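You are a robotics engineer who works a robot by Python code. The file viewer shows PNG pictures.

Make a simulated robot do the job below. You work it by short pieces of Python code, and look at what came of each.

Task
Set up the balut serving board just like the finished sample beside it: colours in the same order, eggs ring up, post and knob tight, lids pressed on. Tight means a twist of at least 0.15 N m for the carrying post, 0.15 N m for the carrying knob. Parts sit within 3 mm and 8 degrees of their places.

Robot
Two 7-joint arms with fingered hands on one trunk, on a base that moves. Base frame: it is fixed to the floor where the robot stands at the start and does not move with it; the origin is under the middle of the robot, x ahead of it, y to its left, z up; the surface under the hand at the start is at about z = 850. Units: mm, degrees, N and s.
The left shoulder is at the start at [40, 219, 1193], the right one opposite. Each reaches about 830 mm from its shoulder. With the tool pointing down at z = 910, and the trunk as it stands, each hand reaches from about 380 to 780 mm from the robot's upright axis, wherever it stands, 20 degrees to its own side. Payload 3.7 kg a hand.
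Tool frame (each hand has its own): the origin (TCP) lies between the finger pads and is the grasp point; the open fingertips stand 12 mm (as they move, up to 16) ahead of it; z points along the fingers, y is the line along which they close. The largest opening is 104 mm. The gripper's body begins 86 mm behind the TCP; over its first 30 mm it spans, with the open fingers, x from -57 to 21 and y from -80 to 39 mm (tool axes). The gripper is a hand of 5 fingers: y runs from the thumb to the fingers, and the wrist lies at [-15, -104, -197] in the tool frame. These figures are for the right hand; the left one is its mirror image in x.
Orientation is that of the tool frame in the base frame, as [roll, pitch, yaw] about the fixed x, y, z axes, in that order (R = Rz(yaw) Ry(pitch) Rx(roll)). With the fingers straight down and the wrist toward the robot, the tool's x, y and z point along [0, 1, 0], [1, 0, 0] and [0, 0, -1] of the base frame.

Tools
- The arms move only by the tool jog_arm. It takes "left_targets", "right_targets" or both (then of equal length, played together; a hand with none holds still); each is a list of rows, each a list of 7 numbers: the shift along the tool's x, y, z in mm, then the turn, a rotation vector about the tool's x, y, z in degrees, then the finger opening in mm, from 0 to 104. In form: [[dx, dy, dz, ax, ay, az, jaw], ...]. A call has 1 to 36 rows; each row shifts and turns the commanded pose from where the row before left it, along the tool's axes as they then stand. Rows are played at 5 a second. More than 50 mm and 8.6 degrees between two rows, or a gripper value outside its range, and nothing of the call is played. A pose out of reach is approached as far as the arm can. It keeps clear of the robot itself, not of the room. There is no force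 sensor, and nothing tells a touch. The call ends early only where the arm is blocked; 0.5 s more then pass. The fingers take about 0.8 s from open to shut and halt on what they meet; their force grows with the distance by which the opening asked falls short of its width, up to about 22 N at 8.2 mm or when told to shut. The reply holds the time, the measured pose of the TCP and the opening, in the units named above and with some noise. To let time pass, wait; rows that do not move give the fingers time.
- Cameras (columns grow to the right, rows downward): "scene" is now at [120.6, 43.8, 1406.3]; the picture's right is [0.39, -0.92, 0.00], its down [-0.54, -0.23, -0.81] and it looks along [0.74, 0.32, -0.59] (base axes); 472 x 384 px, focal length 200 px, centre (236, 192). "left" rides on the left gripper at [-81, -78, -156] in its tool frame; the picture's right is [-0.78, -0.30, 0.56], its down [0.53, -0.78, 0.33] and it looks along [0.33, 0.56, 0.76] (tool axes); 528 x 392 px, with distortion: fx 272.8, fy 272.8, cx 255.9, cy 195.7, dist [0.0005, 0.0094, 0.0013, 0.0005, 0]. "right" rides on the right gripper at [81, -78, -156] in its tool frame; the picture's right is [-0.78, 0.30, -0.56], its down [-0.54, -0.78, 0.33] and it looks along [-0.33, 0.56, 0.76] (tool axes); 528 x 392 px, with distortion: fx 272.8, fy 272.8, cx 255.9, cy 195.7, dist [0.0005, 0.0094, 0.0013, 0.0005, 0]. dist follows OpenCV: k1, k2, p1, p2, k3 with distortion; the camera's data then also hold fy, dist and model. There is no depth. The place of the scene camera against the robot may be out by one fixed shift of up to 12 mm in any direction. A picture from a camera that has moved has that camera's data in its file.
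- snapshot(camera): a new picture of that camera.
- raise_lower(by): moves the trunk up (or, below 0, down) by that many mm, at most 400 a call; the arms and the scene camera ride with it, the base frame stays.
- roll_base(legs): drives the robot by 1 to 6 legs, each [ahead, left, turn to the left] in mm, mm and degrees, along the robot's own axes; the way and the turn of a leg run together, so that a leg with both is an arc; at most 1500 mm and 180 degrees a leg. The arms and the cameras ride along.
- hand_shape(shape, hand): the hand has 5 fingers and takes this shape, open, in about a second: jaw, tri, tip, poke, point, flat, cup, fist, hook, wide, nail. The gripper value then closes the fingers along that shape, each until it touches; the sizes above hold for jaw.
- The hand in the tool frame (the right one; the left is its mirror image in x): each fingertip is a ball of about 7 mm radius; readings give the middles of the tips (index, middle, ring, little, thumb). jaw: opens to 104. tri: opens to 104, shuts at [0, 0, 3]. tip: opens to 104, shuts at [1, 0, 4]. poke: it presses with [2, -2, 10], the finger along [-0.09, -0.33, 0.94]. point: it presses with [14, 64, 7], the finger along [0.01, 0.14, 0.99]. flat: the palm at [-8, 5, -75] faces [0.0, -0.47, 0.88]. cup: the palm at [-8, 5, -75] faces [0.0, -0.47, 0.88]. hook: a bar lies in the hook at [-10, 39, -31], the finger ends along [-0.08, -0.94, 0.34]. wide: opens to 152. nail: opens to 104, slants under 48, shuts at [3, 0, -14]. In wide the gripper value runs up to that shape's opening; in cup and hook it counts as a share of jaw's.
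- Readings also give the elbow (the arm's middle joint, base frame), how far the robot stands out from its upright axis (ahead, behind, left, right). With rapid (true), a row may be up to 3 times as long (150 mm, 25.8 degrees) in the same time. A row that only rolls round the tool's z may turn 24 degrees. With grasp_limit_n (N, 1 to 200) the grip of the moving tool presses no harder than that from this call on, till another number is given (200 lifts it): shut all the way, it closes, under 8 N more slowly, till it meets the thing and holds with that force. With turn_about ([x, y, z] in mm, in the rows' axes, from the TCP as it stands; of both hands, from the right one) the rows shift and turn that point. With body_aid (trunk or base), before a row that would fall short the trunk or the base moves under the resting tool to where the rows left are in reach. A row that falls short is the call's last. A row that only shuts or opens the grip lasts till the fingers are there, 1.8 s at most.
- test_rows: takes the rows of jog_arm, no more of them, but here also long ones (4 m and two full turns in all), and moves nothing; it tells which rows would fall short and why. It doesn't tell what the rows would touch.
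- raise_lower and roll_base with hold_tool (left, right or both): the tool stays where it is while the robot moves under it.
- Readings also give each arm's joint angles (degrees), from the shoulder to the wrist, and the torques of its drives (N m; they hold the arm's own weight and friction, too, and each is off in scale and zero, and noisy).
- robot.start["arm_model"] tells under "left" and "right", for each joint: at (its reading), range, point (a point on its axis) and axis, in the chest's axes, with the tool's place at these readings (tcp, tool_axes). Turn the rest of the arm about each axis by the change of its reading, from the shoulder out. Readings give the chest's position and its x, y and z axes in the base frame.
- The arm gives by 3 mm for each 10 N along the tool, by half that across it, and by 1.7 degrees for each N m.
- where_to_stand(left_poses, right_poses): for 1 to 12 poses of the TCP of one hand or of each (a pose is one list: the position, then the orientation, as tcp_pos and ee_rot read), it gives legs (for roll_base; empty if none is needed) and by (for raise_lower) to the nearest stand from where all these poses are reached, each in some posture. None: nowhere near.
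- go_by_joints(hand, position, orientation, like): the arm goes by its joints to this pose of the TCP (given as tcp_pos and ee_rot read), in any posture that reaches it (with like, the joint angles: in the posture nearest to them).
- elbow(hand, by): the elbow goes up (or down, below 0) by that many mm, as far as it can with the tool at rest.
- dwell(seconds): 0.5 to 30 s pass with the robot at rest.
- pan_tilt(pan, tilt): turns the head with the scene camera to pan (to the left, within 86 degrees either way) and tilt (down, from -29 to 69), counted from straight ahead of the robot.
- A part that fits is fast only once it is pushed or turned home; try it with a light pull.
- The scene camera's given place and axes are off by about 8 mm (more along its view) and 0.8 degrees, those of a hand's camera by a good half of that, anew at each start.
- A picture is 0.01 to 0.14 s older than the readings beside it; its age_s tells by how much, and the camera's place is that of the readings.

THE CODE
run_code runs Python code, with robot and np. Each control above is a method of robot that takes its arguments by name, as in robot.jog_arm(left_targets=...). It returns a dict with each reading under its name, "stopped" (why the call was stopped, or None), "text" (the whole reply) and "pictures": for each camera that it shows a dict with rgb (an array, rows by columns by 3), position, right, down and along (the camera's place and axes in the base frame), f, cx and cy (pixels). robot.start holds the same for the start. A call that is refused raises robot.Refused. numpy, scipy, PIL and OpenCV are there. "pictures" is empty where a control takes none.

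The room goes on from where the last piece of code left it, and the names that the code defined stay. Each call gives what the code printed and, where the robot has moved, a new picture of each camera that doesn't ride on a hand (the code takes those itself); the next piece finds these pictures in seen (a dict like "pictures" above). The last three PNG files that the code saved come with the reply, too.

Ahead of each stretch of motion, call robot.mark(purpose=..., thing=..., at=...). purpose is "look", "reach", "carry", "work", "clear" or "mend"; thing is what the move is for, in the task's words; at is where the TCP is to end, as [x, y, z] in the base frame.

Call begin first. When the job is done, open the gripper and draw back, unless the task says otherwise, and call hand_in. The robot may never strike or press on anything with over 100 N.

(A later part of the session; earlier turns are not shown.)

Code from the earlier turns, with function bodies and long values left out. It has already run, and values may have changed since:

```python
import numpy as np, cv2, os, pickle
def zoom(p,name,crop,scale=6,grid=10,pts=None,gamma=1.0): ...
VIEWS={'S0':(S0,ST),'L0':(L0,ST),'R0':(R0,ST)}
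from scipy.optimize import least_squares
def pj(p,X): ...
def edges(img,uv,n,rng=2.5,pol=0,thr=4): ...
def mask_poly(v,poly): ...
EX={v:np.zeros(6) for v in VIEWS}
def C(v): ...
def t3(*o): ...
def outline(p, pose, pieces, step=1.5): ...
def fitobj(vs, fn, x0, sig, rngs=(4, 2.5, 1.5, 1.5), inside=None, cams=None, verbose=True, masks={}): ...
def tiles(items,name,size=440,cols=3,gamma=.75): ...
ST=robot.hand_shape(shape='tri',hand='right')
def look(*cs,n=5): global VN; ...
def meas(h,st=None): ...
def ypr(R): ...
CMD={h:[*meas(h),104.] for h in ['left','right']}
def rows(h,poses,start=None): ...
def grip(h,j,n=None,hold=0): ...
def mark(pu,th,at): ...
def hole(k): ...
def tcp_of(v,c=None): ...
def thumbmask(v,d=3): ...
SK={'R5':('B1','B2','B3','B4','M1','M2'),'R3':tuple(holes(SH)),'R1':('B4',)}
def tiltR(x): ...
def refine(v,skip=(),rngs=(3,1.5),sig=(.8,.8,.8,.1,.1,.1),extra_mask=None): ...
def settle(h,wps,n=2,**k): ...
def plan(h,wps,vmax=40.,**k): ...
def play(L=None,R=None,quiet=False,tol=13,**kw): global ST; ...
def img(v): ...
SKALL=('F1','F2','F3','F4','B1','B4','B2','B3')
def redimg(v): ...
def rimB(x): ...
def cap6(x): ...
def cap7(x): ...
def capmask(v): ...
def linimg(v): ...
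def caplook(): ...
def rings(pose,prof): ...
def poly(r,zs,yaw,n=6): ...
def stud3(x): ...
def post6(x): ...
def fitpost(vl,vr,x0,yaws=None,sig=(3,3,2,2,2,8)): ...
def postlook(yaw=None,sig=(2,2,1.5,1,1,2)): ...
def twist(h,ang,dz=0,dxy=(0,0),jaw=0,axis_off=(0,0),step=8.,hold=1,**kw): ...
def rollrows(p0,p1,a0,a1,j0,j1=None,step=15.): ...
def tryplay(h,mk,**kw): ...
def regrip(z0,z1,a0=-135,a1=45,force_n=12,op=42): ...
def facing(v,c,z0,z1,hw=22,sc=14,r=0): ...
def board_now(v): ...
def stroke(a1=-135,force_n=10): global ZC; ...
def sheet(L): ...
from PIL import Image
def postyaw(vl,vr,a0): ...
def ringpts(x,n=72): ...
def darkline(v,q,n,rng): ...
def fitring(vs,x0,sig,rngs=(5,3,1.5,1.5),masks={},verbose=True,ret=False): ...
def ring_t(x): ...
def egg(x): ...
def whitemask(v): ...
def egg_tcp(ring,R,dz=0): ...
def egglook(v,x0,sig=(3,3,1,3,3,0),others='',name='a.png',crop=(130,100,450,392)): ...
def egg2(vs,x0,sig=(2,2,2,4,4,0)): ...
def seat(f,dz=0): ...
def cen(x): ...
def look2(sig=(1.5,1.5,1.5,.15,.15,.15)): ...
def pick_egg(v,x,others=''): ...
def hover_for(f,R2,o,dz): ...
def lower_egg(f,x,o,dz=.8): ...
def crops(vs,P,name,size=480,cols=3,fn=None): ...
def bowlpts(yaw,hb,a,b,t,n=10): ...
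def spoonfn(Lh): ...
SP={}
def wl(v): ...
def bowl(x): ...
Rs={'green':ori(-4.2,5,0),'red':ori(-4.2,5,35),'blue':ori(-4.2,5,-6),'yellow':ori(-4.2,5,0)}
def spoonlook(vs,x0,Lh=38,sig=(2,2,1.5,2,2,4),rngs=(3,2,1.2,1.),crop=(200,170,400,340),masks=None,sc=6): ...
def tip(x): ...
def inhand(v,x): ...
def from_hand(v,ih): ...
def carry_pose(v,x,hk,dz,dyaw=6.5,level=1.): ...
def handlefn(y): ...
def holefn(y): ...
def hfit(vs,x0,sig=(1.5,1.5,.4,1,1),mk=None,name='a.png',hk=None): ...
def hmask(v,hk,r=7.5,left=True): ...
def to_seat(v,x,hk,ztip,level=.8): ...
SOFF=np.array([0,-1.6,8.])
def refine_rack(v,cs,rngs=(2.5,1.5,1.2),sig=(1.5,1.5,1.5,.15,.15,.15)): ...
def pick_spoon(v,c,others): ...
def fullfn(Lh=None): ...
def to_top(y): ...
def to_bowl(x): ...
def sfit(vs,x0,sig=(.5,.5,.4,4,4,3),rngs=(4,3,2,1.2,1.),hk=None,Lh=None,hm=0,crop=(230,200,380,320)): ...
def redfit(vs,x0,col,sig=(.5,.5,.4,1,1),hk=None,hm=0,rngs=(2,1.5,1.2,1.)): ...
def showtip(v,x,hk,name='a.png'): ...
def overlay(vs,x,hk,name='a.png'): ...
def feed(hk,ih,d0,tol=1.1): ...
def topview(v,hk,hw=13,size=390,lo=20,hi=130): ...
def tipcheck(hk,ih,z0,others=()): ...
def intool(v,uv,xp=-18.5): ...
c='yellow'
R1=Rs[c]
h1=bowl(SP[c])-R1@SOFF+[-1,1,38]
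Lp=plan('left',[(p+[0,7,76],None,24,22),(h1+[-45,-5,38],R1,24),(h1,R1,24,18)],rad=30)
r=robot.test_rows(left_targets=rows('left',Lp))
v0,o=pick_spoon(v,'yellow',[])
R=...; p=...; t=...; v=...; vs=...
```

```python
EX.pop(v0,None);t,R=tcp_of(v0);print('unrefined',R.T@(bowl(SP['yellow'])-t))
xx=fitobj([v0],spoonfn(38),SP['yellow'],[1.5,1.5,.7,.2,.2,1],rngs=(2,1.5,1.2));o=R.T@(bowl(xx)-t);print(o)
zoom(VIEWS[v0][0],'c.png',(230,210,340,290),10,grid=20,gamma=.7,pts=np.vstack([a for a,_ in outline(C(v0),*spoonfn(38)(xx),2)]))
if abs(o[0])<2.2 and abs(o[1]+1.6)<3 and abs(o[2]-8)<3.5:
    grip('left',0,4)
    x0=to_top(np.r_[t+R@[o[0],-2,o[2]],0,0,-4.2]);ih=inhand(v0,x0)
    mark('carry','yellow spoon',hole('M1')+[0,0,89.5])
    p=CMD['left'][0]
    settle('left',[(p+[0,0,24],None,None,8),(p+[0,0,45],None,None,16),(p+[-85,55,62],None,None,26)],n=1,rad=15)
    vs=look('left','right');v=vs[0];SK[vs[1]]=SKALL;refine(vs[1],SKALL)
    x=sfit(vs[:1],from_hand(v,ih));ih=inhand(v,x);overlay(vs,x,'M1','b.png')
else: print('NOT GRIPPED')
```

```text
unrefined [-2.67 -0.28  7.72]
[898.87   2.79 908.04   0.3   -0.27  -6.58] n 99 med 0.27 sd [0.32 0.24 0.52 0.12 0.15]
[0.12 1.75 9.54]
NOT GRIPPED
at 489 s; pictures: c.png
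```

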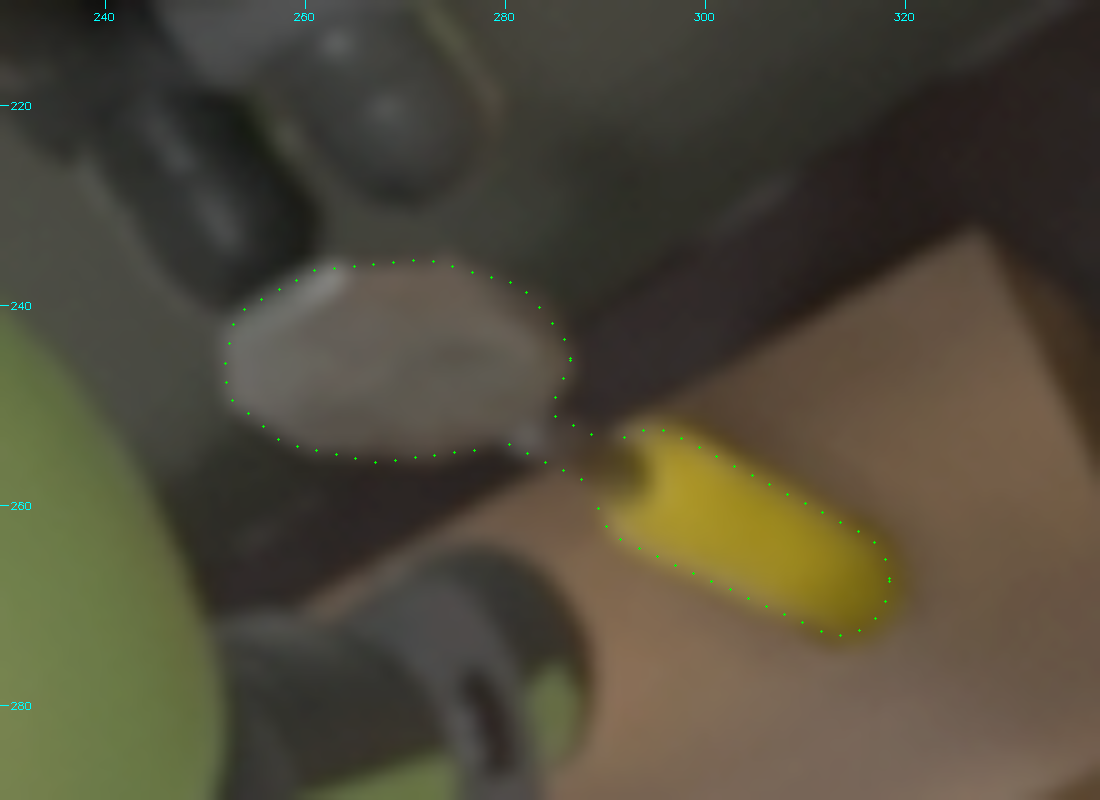

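```python
p,Rg,_=CMD['left'];p=p+[2,-.6,0]
play(L=[(p,Rg,20),(p,Rg,0)],grasp_limit_n=4);grip('left',0,4)
x0=to_top(np.r_[t+R@[-.3,-2,7.8],0,0,-4.2]);ih=inhand(v0,x0)
mark('carry','yellow spoon',hole('M1')+[0,0,89.5])
settle('left',[(p+[0,0,24],None,None,8),(p+[0,0,45],None,None,16),(p+[-85,55,62],None,None,26)],n=1,rad=15)
vs=look('left','right');v=vs[0];SK[vs[1]]=SKALL;refine(vs[1],SKALL)
x=sfit(vs[:1],from_hand(v,ih));ih=inhand(v,x);overlay(vs,x,'M1','b.png')
```

```text
2 rows, t 490.3 trunk [-430.0, 42.0]
left meas [898.11   1.42 955.  ] [-3.98  4.7  -0.2 ] cmd [898.84   2.37 951.36] [-4.2  5.  -0. ] open 0.4 J [88.1, 34.3, -96.8, 61.3, 70.9, -44.8, 33.3]
1 rows, t 490.6 trunk [-430.0, 42.0]
left meas [897.98   1.36 955.  ] [-3.98  4.8  -0.2 ] cmd [898.84   2.37 951.36] [-4.2  5.  -0. ] open 0.4 J [88.1, 34.3, -96.8, 61.3, 70.9, -44.8, 33.3]
tips [[-7.7, 5.7, 3.9], [7.5, 4.6, 4.3], [25.5, -6.6, -60.9], [36.2, -6.4, -67.4], [-0.4, -10.0, 2.8]]
12 rows, t 493.2 trunk [-430.0, 42.0]
left meas [ 815.14   57.21 1015.8 ] [-3.98  4.8  -0.2 ] cmd [ 813.84   57.37 1013.36] [-4.2  5.  -0. ] open 0.3 J [96.3, 54.3, -96.4, 87.4, 70.0, -53.1, 37.3]
R138 board pts 68 med 0.12 [ 0.42  0.51  0.27  0.04 -0.02 -0.02]
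[ 815.43   55.1  1007.72   -1.35    1.21   -4.2 ] n 60 med 0.18 sd [0.38 0.3  0.39 0.23 0.26]
tcp [ 815.82   56.04 1015.36] [-4.03  4.91 -0.27] bowl in tool [-0.93 -0.97  7.58]
at 493 s; pictures: scene, a.png, b.png
```

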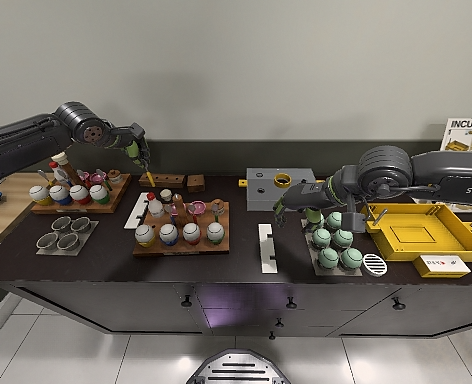

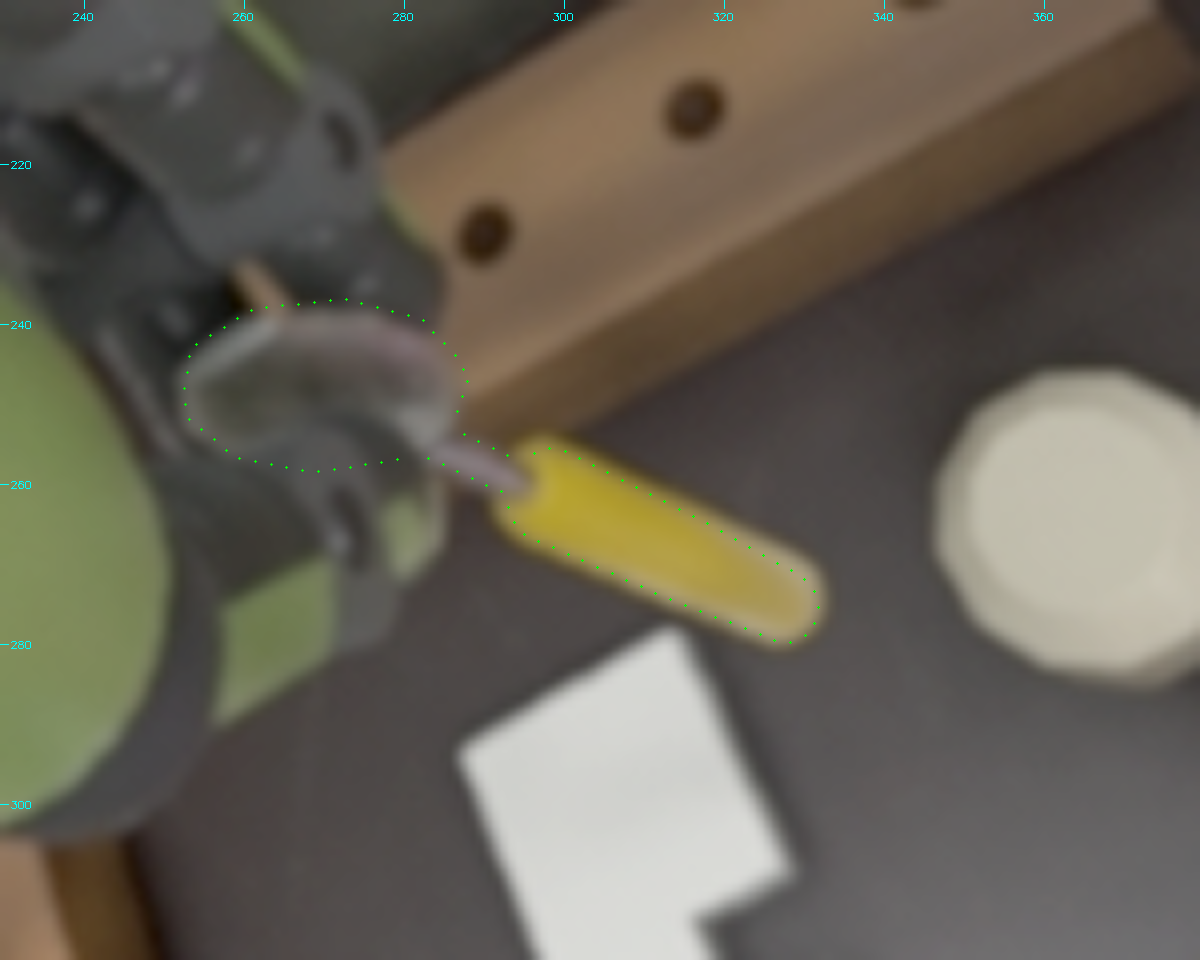

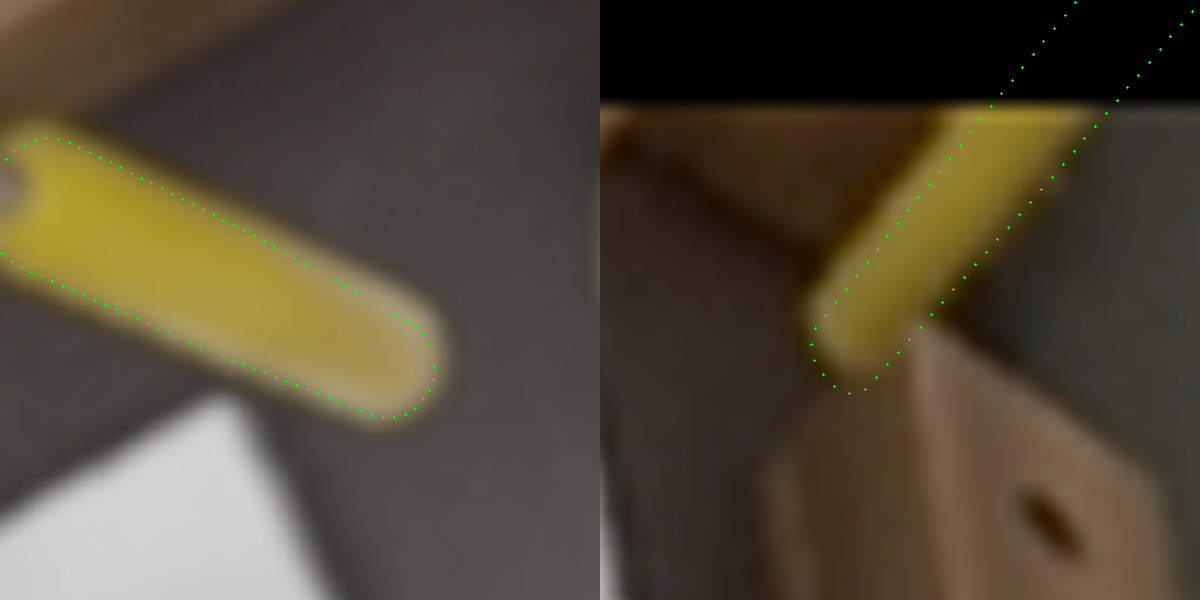

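```python
fn=lambda y:(y[:5],[([(y[5]-.4,-97.3),(y[5],-96.9),(y[5],-39.5),(y[5]-1.5,-37)],True)])
y=fitobj([v],fn,np.r_[to_bowl(from_hand(v,inhand(v0,x0)))[:3],x[3:5],4.8],[.7,.7,.2,3,3,.5],rngs=(2,1.5,1.2,1.),masks={v:mask_poly(v,[(0,0),(296,0),(296,254),(292,262),(292,392),(0,392)])})
tiles([(v,*fn(y))],'b.png',size=700,cols=1)
x=to_top(np.r_[y[:5],-4.2]);ih=inhand(v,x);HD=[4.7,4.65,60.3,29.]
t,R=tcp_of(v);print('bowl',R.T@(y[:3]-t),'tip',R.T@(tip(x)-t),pj(C(v),tip(x)[None]))
h2,R2=carry_pose(v,x,'M1',14);h2=h2+[0,.5,-2];print(h2,ypr(R2))
Lp=plan('left',[(np.array([715,78,1022]),R2,None,36),(h2+[0,8,26],R2,None,24),(h2,R2,None,12)],rad=25)
r=robot.test_rows(left_targets=rows('left',Lp));print(len(Lp),r['text'][:100]);assert 'every row is in reach' in r['text']
print('gap to bottle axis',min(np.hypot(*(a[0][:2]-hole('B1')[:2])) for a in Lp))
play(L=Lp+[Lp[-1]])
vs=look2();xp=from_hand(vs[0],ih);print('pred',xp,tip(xp)-hole('M1'));overlay(vs,xp,'M1','a.png')
zoom(VIEWS[vs[0]][0],'c.png',(180,130,420,340),4,grid=20,gamma=.65)
```

```text
[ 814.74   55.65 1007.43   -1.49   -0.13    4.98] n 59 med 0.10 sd [0.41 0.42 0.2  0.31 0.27]
bowl [-0.43 -1.72  7.82] tip [ -2.48  -9.65 104.77] [[327.19 274.33]]
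[672.61  25.1  988.07] [2.17 4.76 1.48]
11 every row is in reach
left fingertips at the last pose, as now bent (base frame): [[622.0, 273.0, 98
gap to bottle axis 44.460705126774116
12 rows, t 495.8 trunk [-430.0, 42.0]
left meas [672.85  23.61 991.7 ] [2.2 4.8 1.2] cmd [672.61  25.1  988.07] [2.17 4.76 1.48] open 0.5 J [96.2, 67.5, -99.5, 124.7, 50.7, -67.5, 68.5]
L139 board pts 53 med 0.09 [-0.17  0.3  -1.23  0.05  0.05  0.02]
R139 board pts 63 med 0.12 [ 0.53  0.69  0.38  0.02  0.01 -0.01]
pred [671.69  22.54 946.32   0.15  -0.1    2.08] [ 0.25 -1.59 15.2 ]
at 496 s; pictures: scene, b.png, a.png, c.png
```

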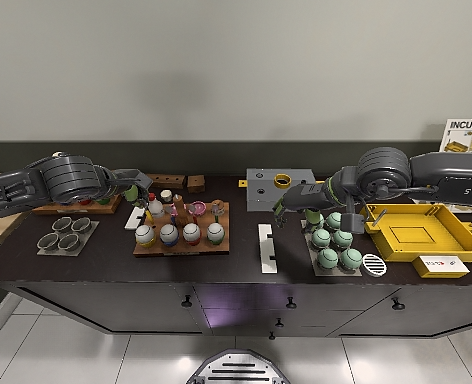

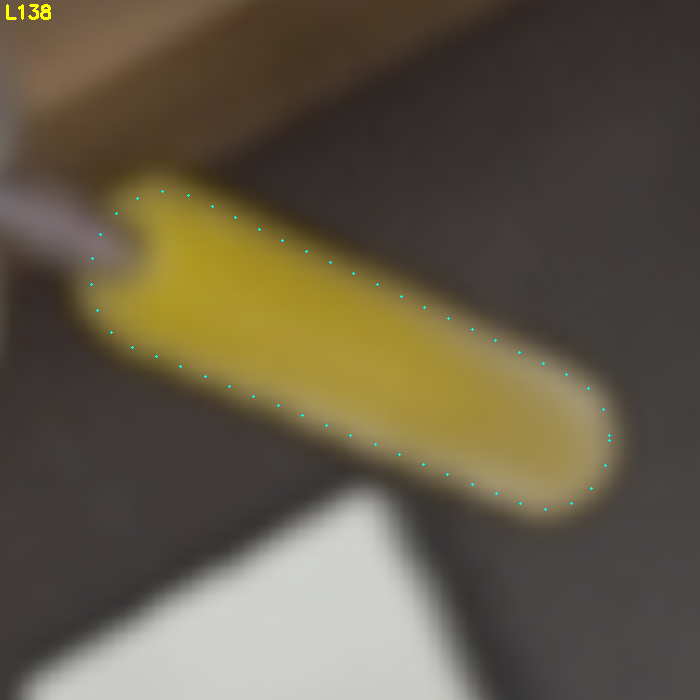

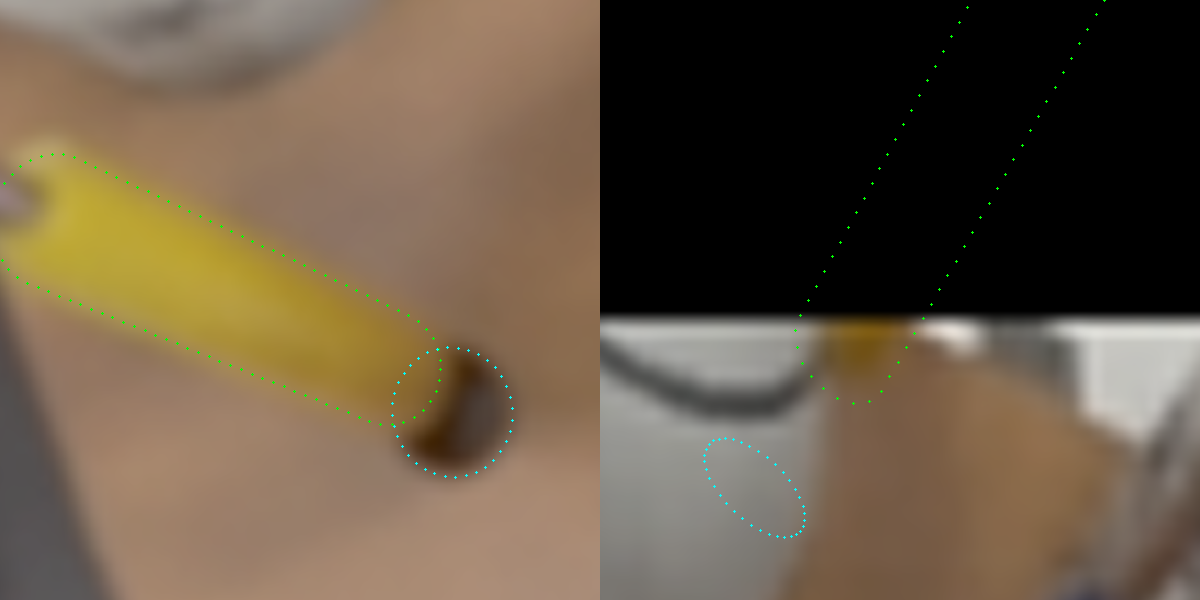

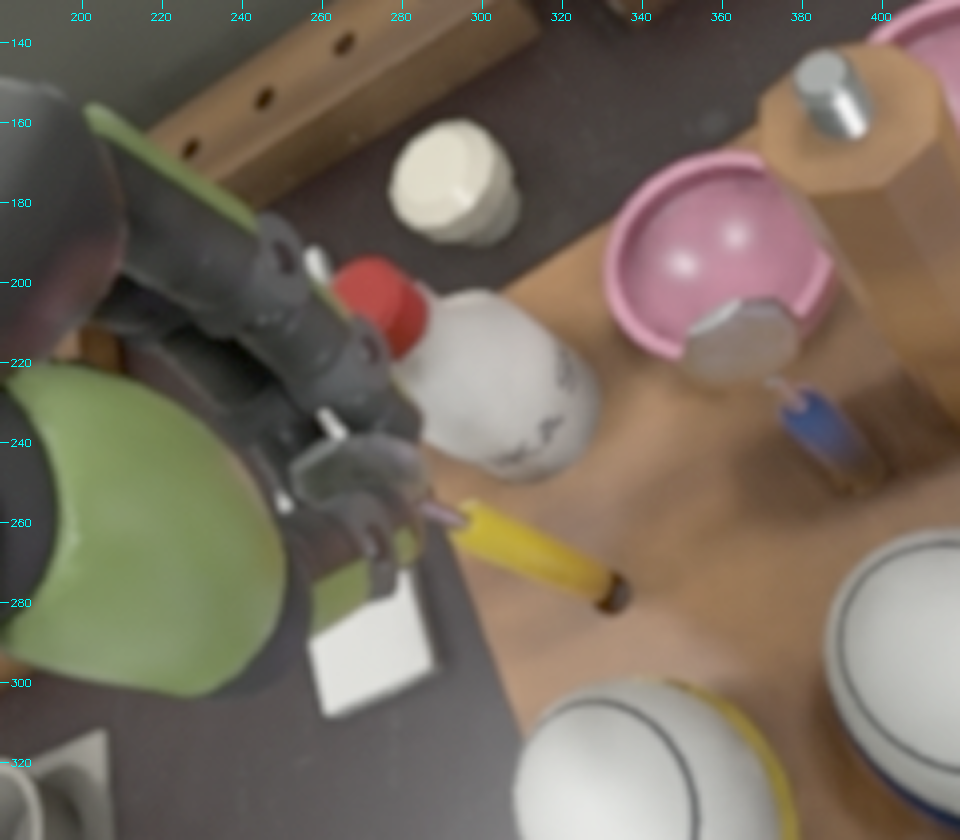

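```python
z0=tcp_of(vs[0])[0][2]-15.7
p,Rg,_=CMD['left'];d=np.array([-.4,1.5,-12.7])
settle('left',[(p+d,None,None,5)],n=1)
vs,xp=tipcheck('M1',ih,z0);overlay(vs,xp,'M1','b.png')
```

```text
4 rows, t 496.8 trunk [-430.0, 42.0]
left meas [669.88  25.06 980.  ] [2.2 4.7 1.2] cmd [672.21  26.6  975.37] [2.17 4.76 1.48] open 0.5 J [94.5, 67.9, -100.1, 124.9, 48.5, -66.4, 69.4]
L140 board pts 50 med 0.11 [-1.77 -0.35 -0.89  0.01  0.11  0.03]
R140 board pts 61 med 0.10 [ 0.61  0.69  0.37  0.02 -0.   -0.02]
pred [-1.82  0.33  3.06] tcp [670.77  24.71 979.13] [2.08 4.69 1.33] height 3.5638748587773534
apparent shift if centred [1.22 1.19]
[669.7   24.42 971.19   0.12  -0.  ] n 4 med 0.08 sd [0.37 0.39 0.8  0.65 0.4 ]
tip-hole [-1.84  0.34  3.06] top [-1.84  0.21 63.36]
n -1.8184362575617277 dir [0.41 0.91]
at 497 s; pictures: scene, c.png, a.png, b.png
```

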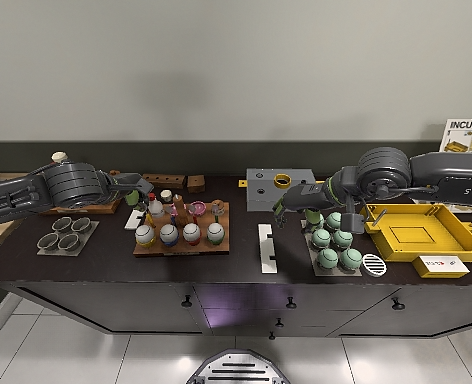

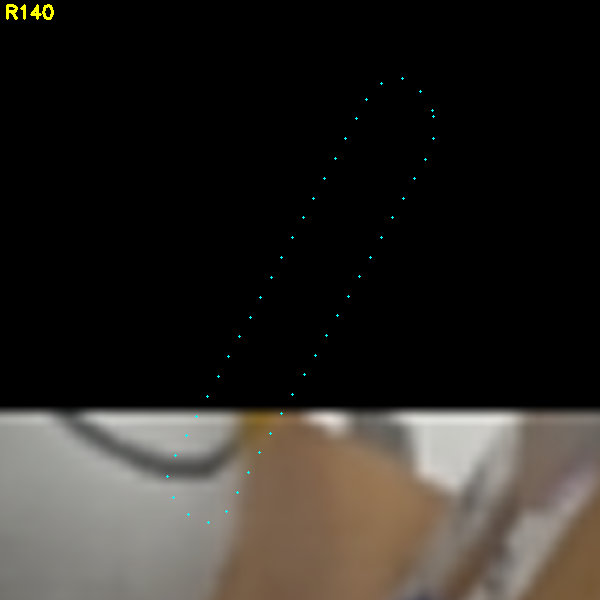

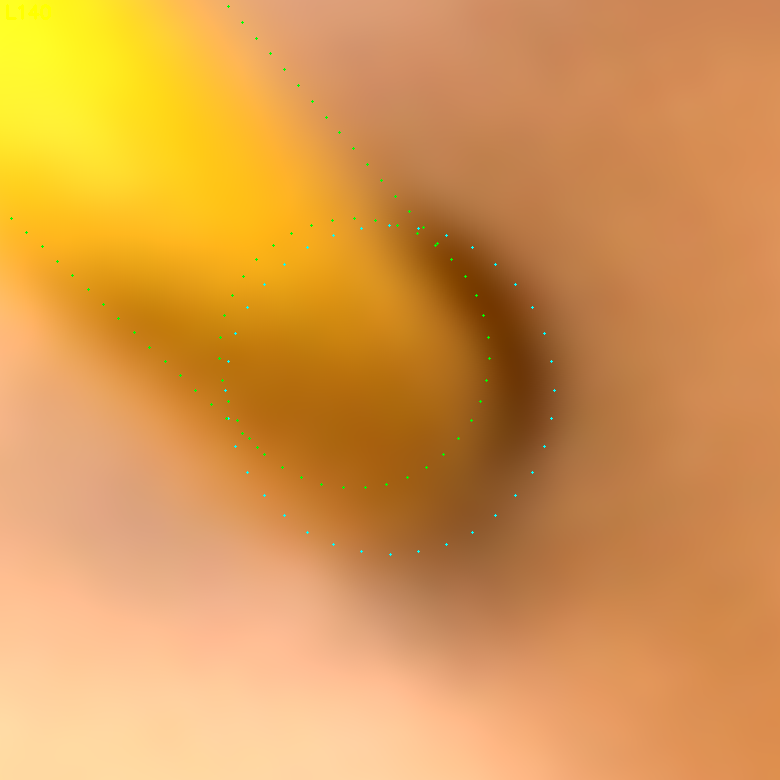

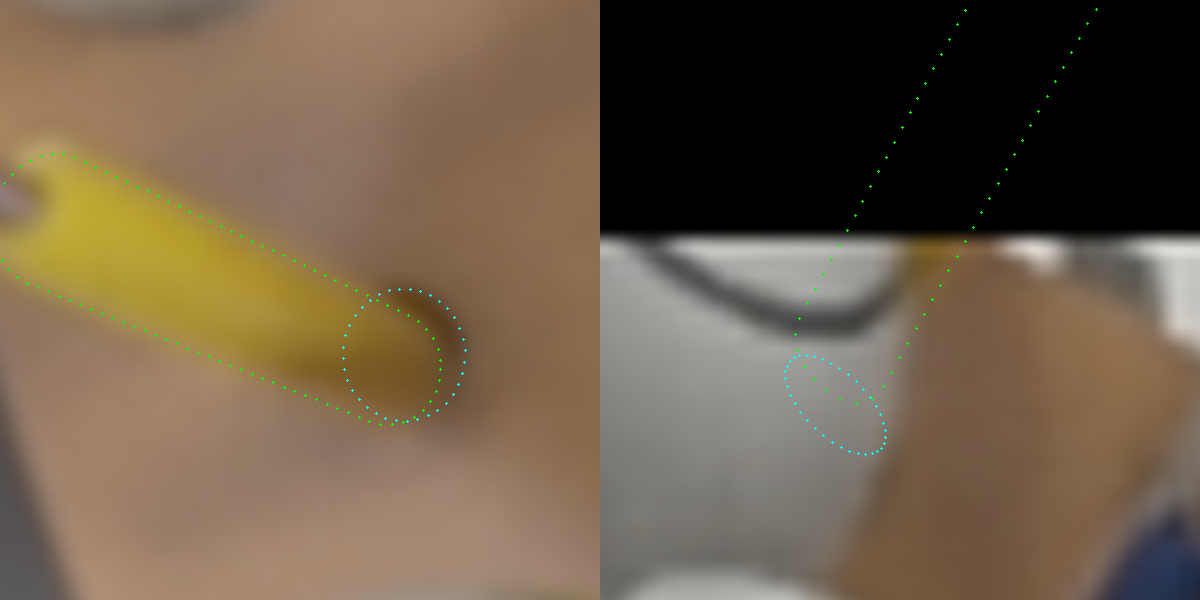

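```python
p,Rg,_=CMD['left'];p1=p+[1.5,-.3,-1.6]
play(L=[(p1,Rg,0)]*2,quiet=True)
prev=vs[0];vs,xp=tipcheck('M1',ih,z0,[prev]);e=tip(xp)-hole('M1')
if np.hypot(*e[:2])<.6:
    play(L=[(p1+[0,0,-z*(e[2]+5)],Rg,0) for z in (.25,.6,1,1)])
    prev=vs[0];vs,xp=tipcheck('M1',ih,z0,[prev])
else: print('NOT FED')
overlay(vs,xp,'M1','b.png')
```

```text
L141 board pts 47 med 0.10 [-0.22 -1.03 -0.2  -0.03  0.02 -0.  ]
R141 board pts 61 med 0.10 [ 0.48  0.71  0.33  0.02  0.   -0.02]
pred [0.24 0.52 1.6 ] tcp [672.8   24.98 977.67] [2.05 4.71 1.28] height 2.105589199998917
apparent shift if centred [0.71 0.7 ]
[671.48  24.8  969.75   0.51   0.9 ] n 4 med 0.15 sd [0.37 0.39 0.8  0.65 0.41]
tip-hole [-1.6   1.38  1.64] top [-0.65  0.84 61.93]
n -2.0206871447733796 dir [0.41 0.91]
4 rows, t 498.1 trunk [-430.0, 42.0]
left meas [672.3   25.14 972.2 ] [1.99 4.9  1.3 ] cmd [673.71  26.3  967.16] [2.17 4.76 1.48] open 1.1 J [93.4, 67.6, -100.3, 124.5, 47.2, -65.7, 69.9]
L142 board pts 44 med 0.09 [-1.03 -0.14  0.01  0.03  0.04  0.  ]
R142 board pts 63 med 0.11 [ 0.61  0.73  0.37  0.02  0.   -0.02]
pred [ 0.08 -0.32 -3.57] tcp [672.4   24.11 972.5 ] [2.01 4.84 1.29] height -3.069923690826954
apparent shift if centred [0. 0.]
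[671.15  23.91 964.57   0.51   0.74] n 6 med 0.37 sd [0.37 0.4  0.8  0.65 0.41]
tip-hole [-1.65  0.5  -3.54] top [-0.88 -0.04 56.75]
n -1.7140475877803725 dir [0.41 0.91]
at 498 s; pictures: scene, c.png, a.png, b.png
```

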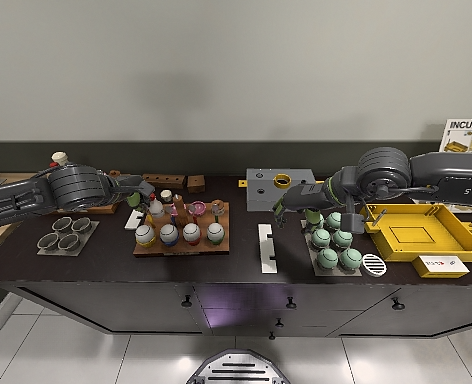

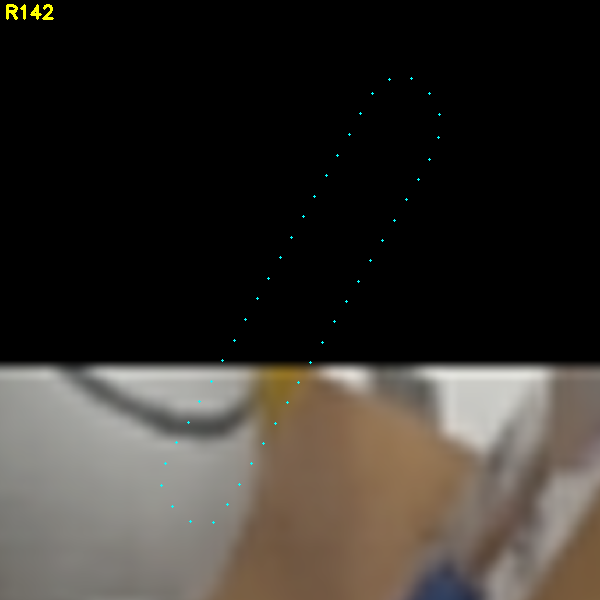

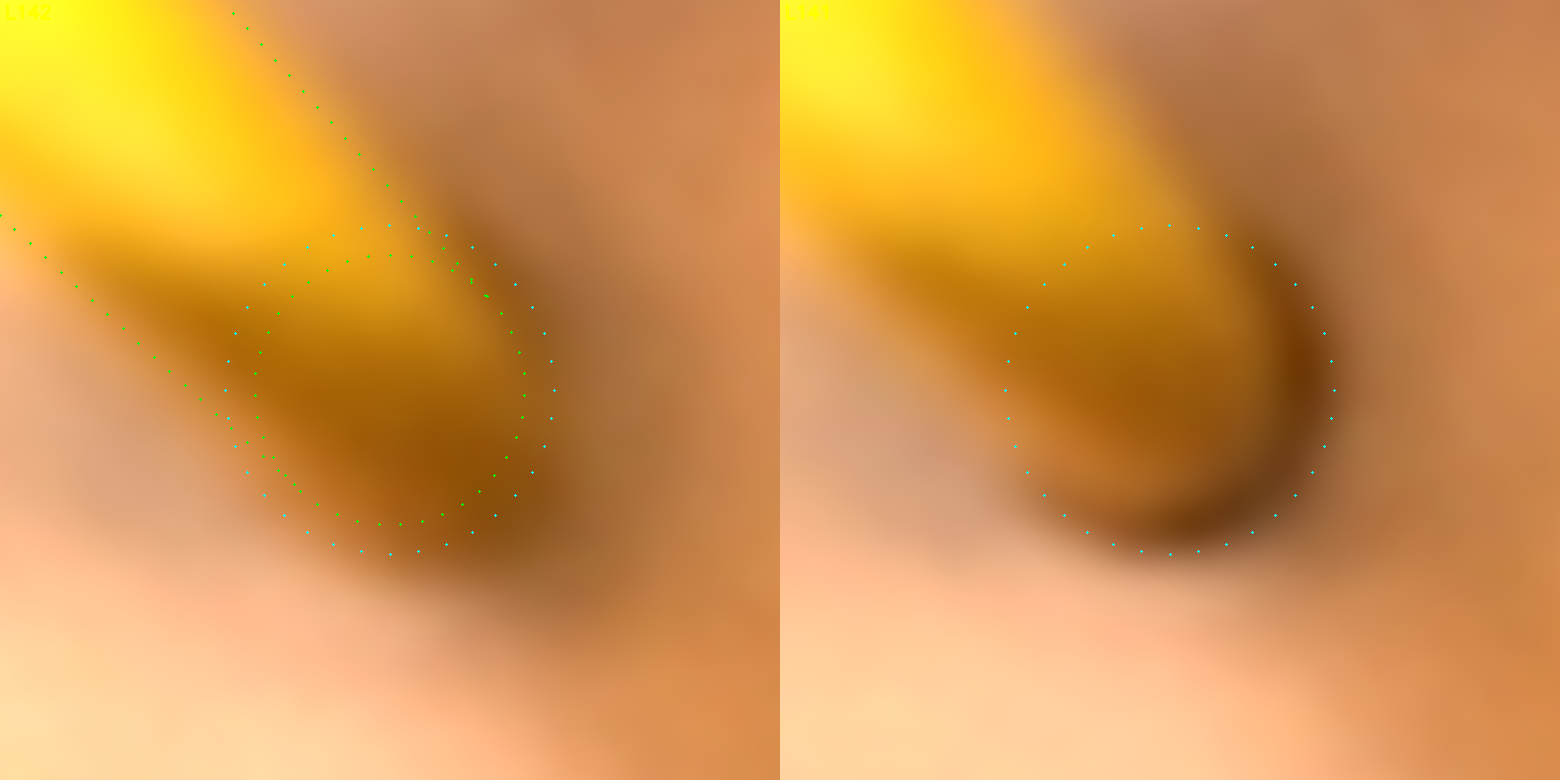

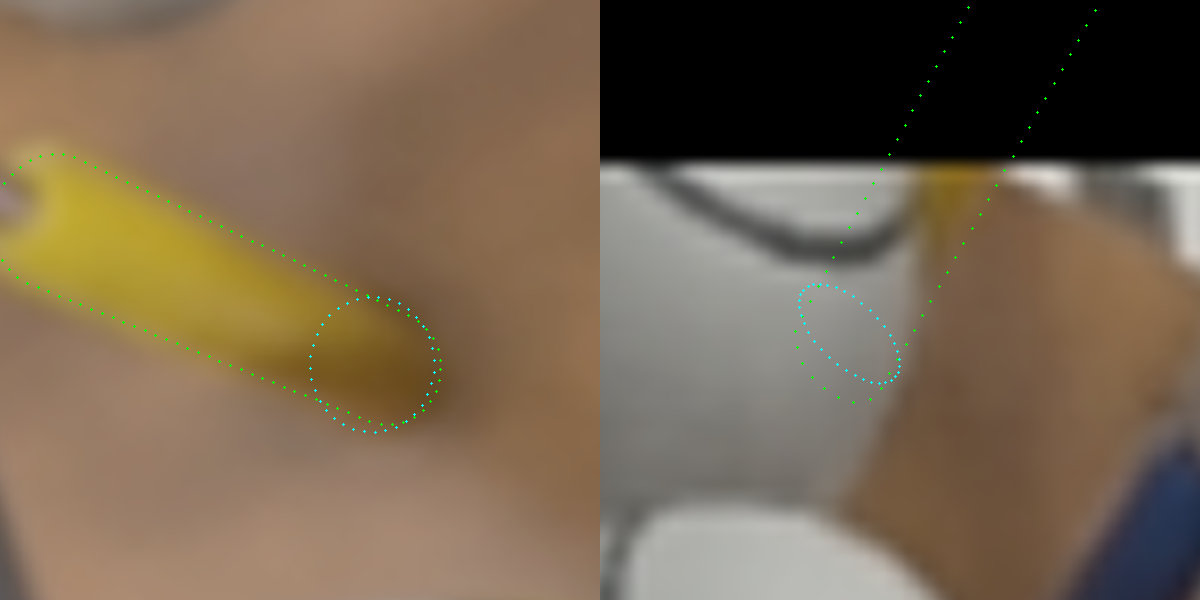

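```python
p,Rg,_=CMD['left']
play(L=[(p+[0,.2,-z],Rg,0) for z in (2,5,5)],quiet=True)
zz=meas('left')[0][2];print(zz,zz-CMD['left'][0][2])
if zz<969.6:
    play(L=[(p+[0,.3,-z],Rg,0) for z in (8,11,12.3,12.3)])
vs=look2();xp=from_hand(vs[0],ih);print('pred',xp,tip(xp)-hole('M1'),xp[:3]-hole('M1'))
x=spoonlook(vs[:1],xp,Lh=44,sig=(.7,.7,.7,.7,.7,5),rngs=(2,1.2,1.));print(x[:3]-hole('M1'))
```

```text
966.7 4.536576388062258
4 rows, t 500.4 trunk [-430.0, 42.0]
left meas [673.22  24.75 959.9 ] [2.08 4.8  1.4 ] cmd [673.71  26.6  954.86] [2.17 4.76 1.48] open 0.0 J [91.7, 67.3, -100.9, 123.9, 45.2, -64.6, 70.9]
L143 board pts 38 med 0.10 [ 0.04 -1.02 -0.09 -0.02  0.    0.01]
R143 board pts 61 med 0.10 [ 0.53  0.67  0.36  0.02 -0.   -0.01]
pred [672.29  24.   915.07   0.06  -0.13   2.04] [  0.88  -0.23 -16.06] [ 0.74 -0.29 44.24]
[672.42  23.92 915.22  -0.41  -0.76   8.09] n 52 med 0.46 sd [0.3  0.29 0.58 0.35 0.35]
tcp [673.25  24.26 960.01] [2.08 4.8  1.27] bowl in tool [-0.19 -1.97  7.65]
[ 0.87 -0.37 44.39]
at 500 s; pictures: scene, a.png
```

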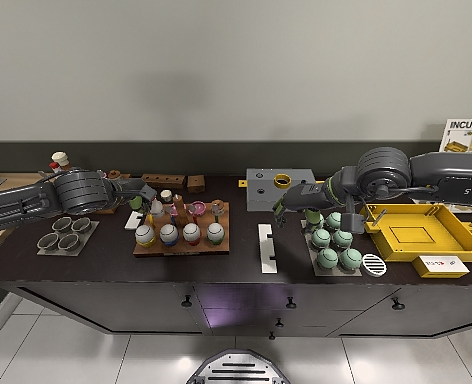

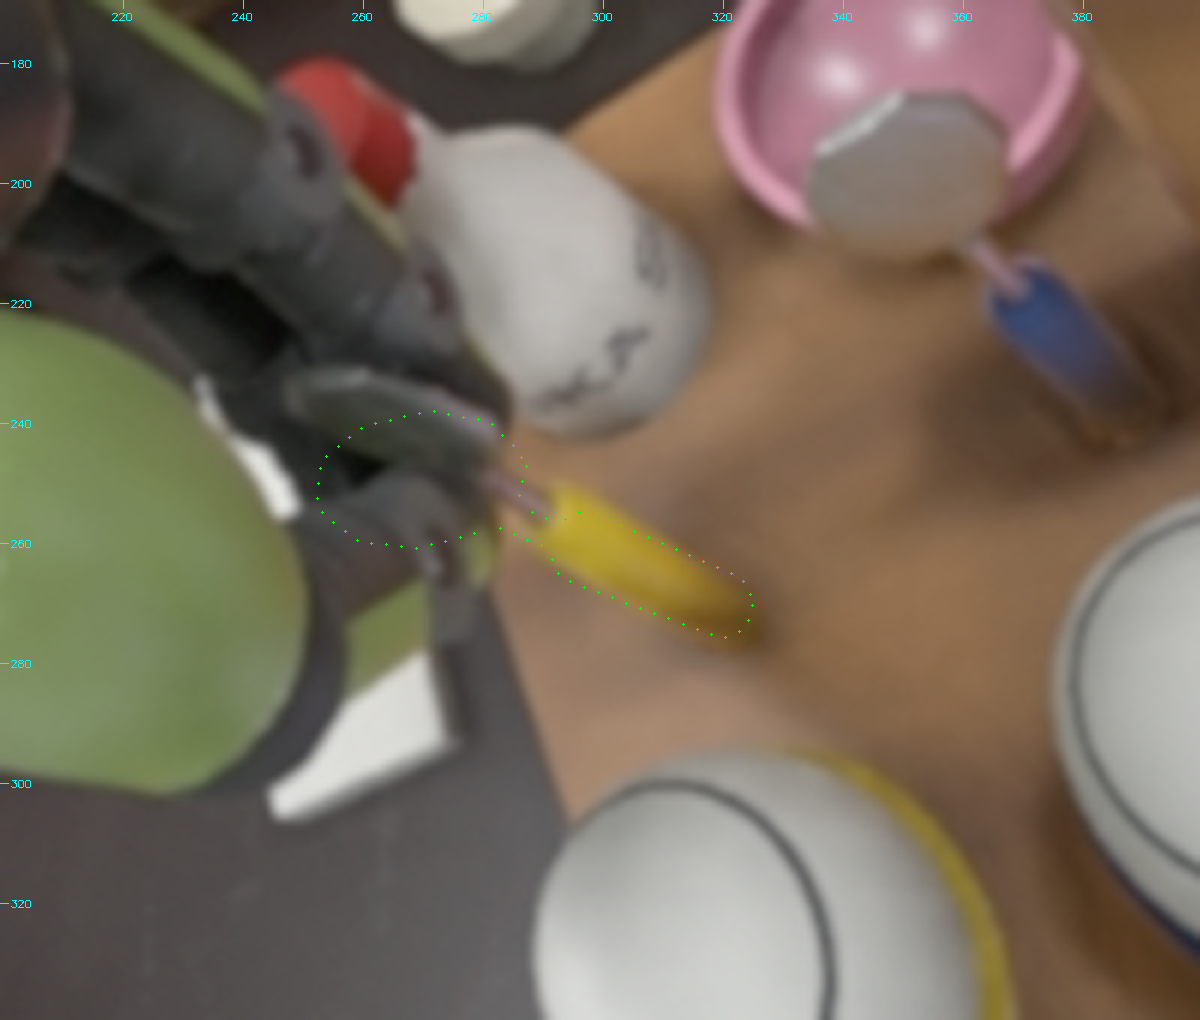

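```python
print(ST['left_fingertips'],ST['left_opening'],ST['left_joint torques'])
s=look('scene');v=vs[0]
res=[]
for dz in (4,8,12,16):
  for yw in (-40,-20,0):
    x0=np.r_[hole('M1')[:2],915.2+dz,0,0,yw]
    xx=fitobj([v],spoonfn(min(60,44+dz)),x0,[2,2,3,3,3,12],rngs=(4,3,2,1.2,1.),masks={v:thumbmask(v)},verbose=False);sc=0
    for q,n in outline(C(v),*spoonfn(min(60,44+dz))(xx)):
        if len(q): E,ok=edges(img(v),q,n,1.2);sc+=(ok&(np.linalg.norm(E-q,axis=1)<.4)).sum()
    res.append((sc,dz,xx))
res.sort(key=lambda a:-a[0])
for sc,dz,xx in res[:5]: print(sc,dz,xx[:3]-hole('M1'),xx[3:],tip(xx)-hole('M1'))
xx=res[0][2]
zoom(VIEWS[v][0],'a.png',(230,210,345,295),11,grid=10,gamma=.7,pts=np.vstack([a for a,_ in outline(C(v),*spoonfn(60)(xx),2)]+[pj(C(v),rings(hole('M1'),[(5.47,0)]))[::2]]))
Image.fromarray(np.hstack([topview(k,'M1',lo=10,hi=150,size=500) for k in ('L141','L142',v)])).save('b.png')
zoom(VIEWS[s][0],'c.png',(115,175,185,245),14,grid=10,gamma=.6,pts=np.vstack([a for a,_ in outline(C(s),*spoonfn(60)(xx),1)]))
```

```text
[[-9.3, 5.2, 3.8], [7.8, 2.4, 4.2], [25.3, -4.9, -62.1], [36.8, -6.0, -66.8], [-1.2, -7.8, 1.9]] 0.0 [6.74, 0.2, 4.03, 0.13, -0.37, 0.13, -0.02]
41 16 [-0.76 -2.8  58.33] [-2.58  2.63  0.76] [-3.53 -5.51 -1.84]
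36 12 [ 2.56  0.41 54.79] [ 2.75 -2.28  1.79] [ 4.96  3.3  -5.39]
35 16 [ 0.22 -1.84 59.93] [ -4.32   4.09 -23.15] [-4.08 -6.38 -0.05]
35 16 [-0.62 -2.82 56.65] [ -1.94   2.25 -14.5 ] [-2.99 -4.86 -3.57]
34 4 [-0.22 -2.29 51.23] [-5.56  5.38 -9.62] [-5.86 -8.12 -8.52]
at 500 s; pictures: a.png, b.png, c.png
```

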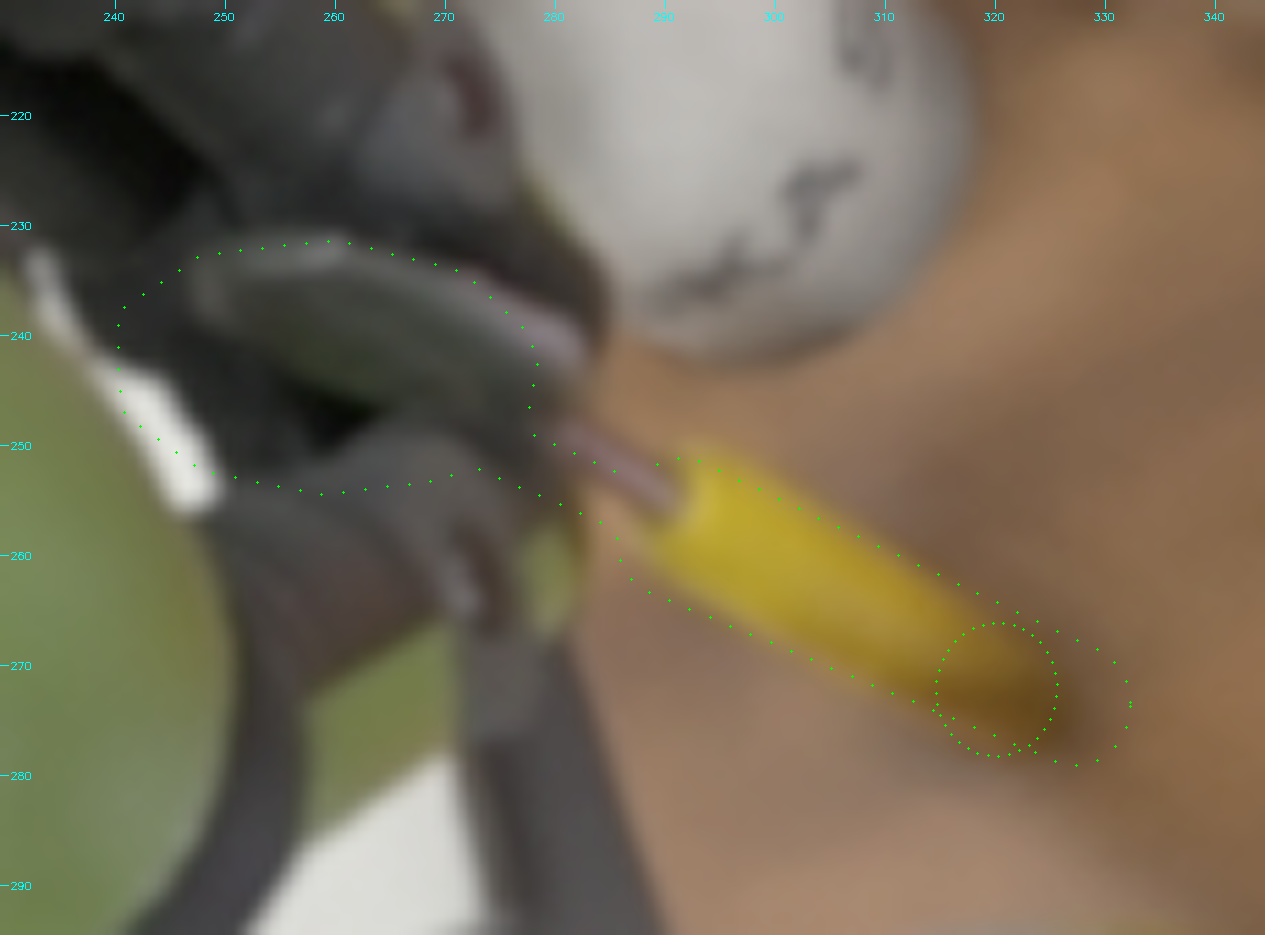

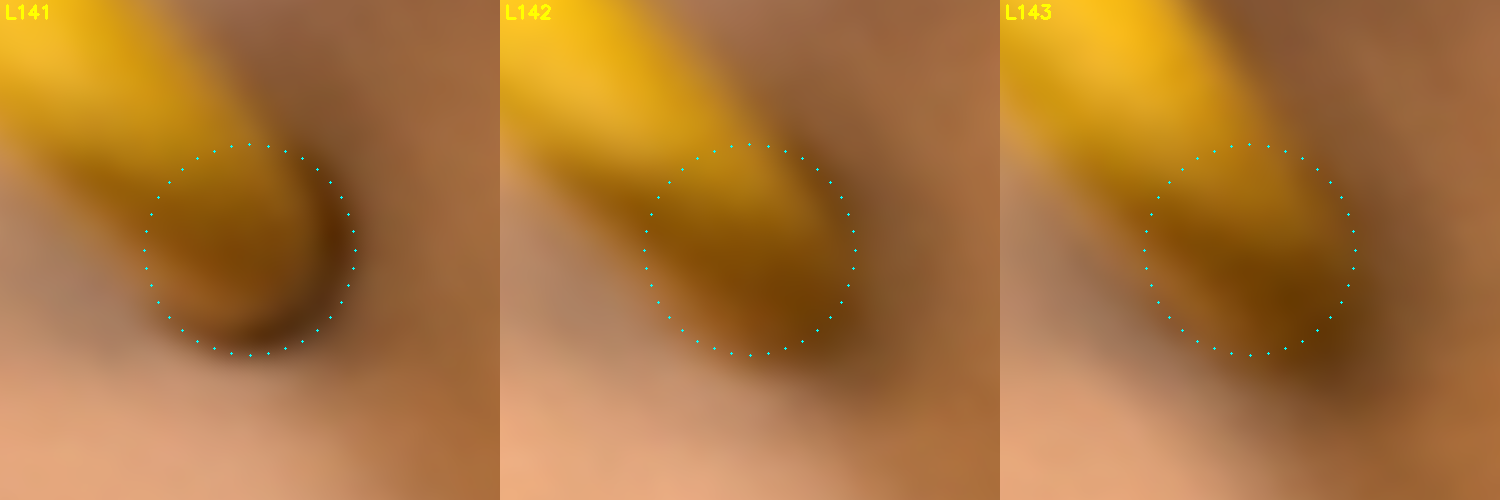

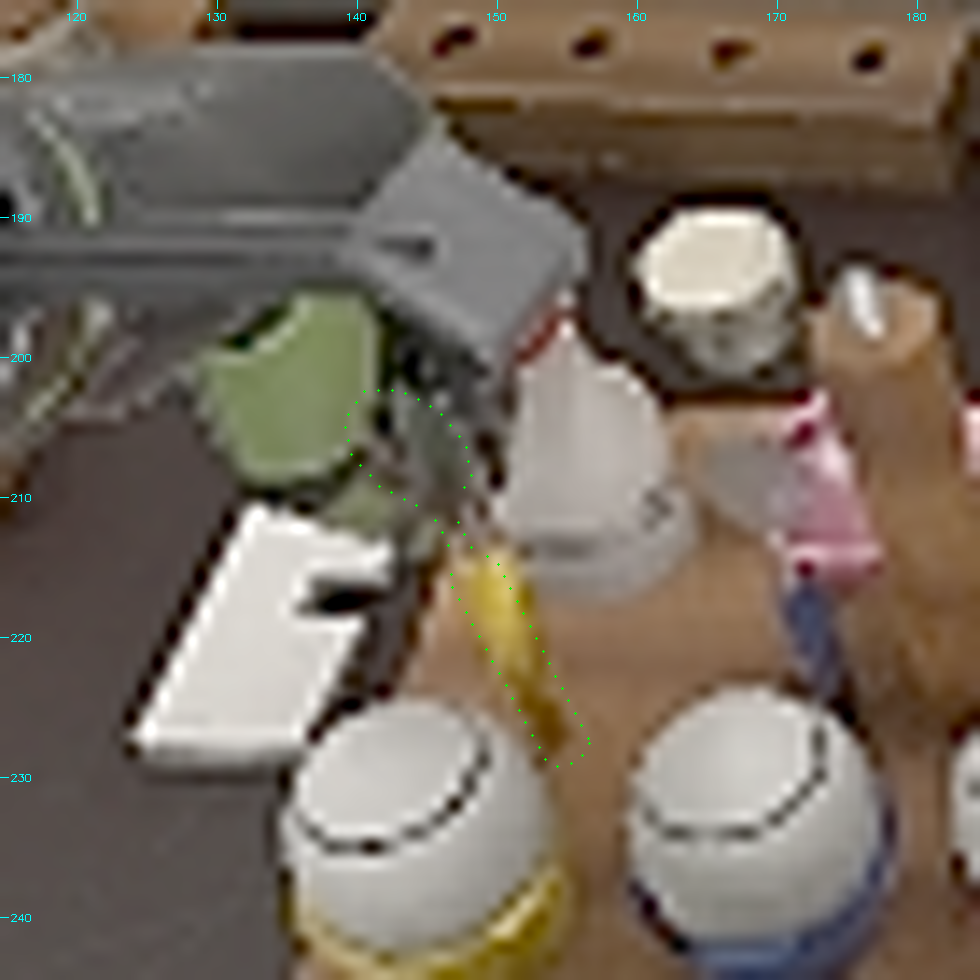

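```python
def yedge(k):
    a=VIEWS[k][0]['rgb'].astype(float);return (a[...,0]+a[...,1])/2-a[...,2]*1.25
obs={'top':(291.5,256.0),'neck0':(281,248.8),'bowlc':(264.5,240)}
def model(p):
    depth,tx,ty,ox,oy=p;a=tiltR([0,0,0,tx,ty])[:,2];tp=hole('M1')+[ox,oy,0]-a*depth;return tp,a
for depth in (0,5,10,15.8):
    def f(q):
        tp,a=model([depth,*q]);P=np.array([tp+a*60.3,tp+a*81.5,tp+a*97.3]);return np.r_[(pj(C(v),P)-np.array(list(obs.values()))).ravel(),q[2:]/(2. if depth==0 else .4)]
    so=least_squares(f,[0,0,0,0]);tp,a=model([depth,*so.x]);print(depth,so.x.round(1),'res',so.fun.round(1),'scene top',pj(C(s),(tp+a*60.3)[None]).round(1))
ims=[]
for depth,yw in ((15.8,-25),(15.8,-67),(5,-25),(5,-67)):
    so=least_squares(lambda q:np.r_[(pj(C(v),np.array([model([depth,*q])[0]+model([depth,*q])[1]*L for L in (60.3,81.5,97.3)]))-np.array(list(obs.values()))).ravel(),q[2:]/.4],[0,0,0,0]);tp,a=model([depth,*so.x])
    xx=np.r_[tp+a*60.3,so.x[:2],yw];ims.append((v,*spoonfn(60-depth)(xx)))
tiles(ims,'a.png',size=600,cols=2,gamma=.6)
zoom(VIEWS[s][0],'c.png',(135,195,165,235),24,grid=5,gamma=.6)
zoom(VIEWS[vs[1]][0],'b.png',(210,0,260,30),20,grid=5,gamma=.6,pts=np.vstack([a for a,_ in outline(C(vs[1]),*handlefn(np.r_[hole('M1')[:2],915.3,0,0]),1)]))
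```

```text
0 [ 4.1  0.2 -1.6 -1. ] res [ 0.3 -0.2 -2.8 -1.   2.1  0.9 -0.8 -0.5] scene top [[148.9 215. ]]
5 [ 3.2  1.1 -0.1 -0. ] res [ 0.4 -0.2 -2.8 -1.   2.   1.  -0.2 -0.1] scene top [[148.9 215.5]]
10 [ 1.4  3.3 -0.  -0. ] res [ 1.   0.1 -2.8 -1.   1.7  0.8 -0.1 -0. ] scene top [[149. 216.]]
15.8 [-1.   6.4  0.   0. ] res [ 1.8  0.6 -2.8 -1.   1.2  0.5  0.1  0.1] scene top [[149.2 216.7]]
at 500 s; pictures: a.png, c.png, b.png
```

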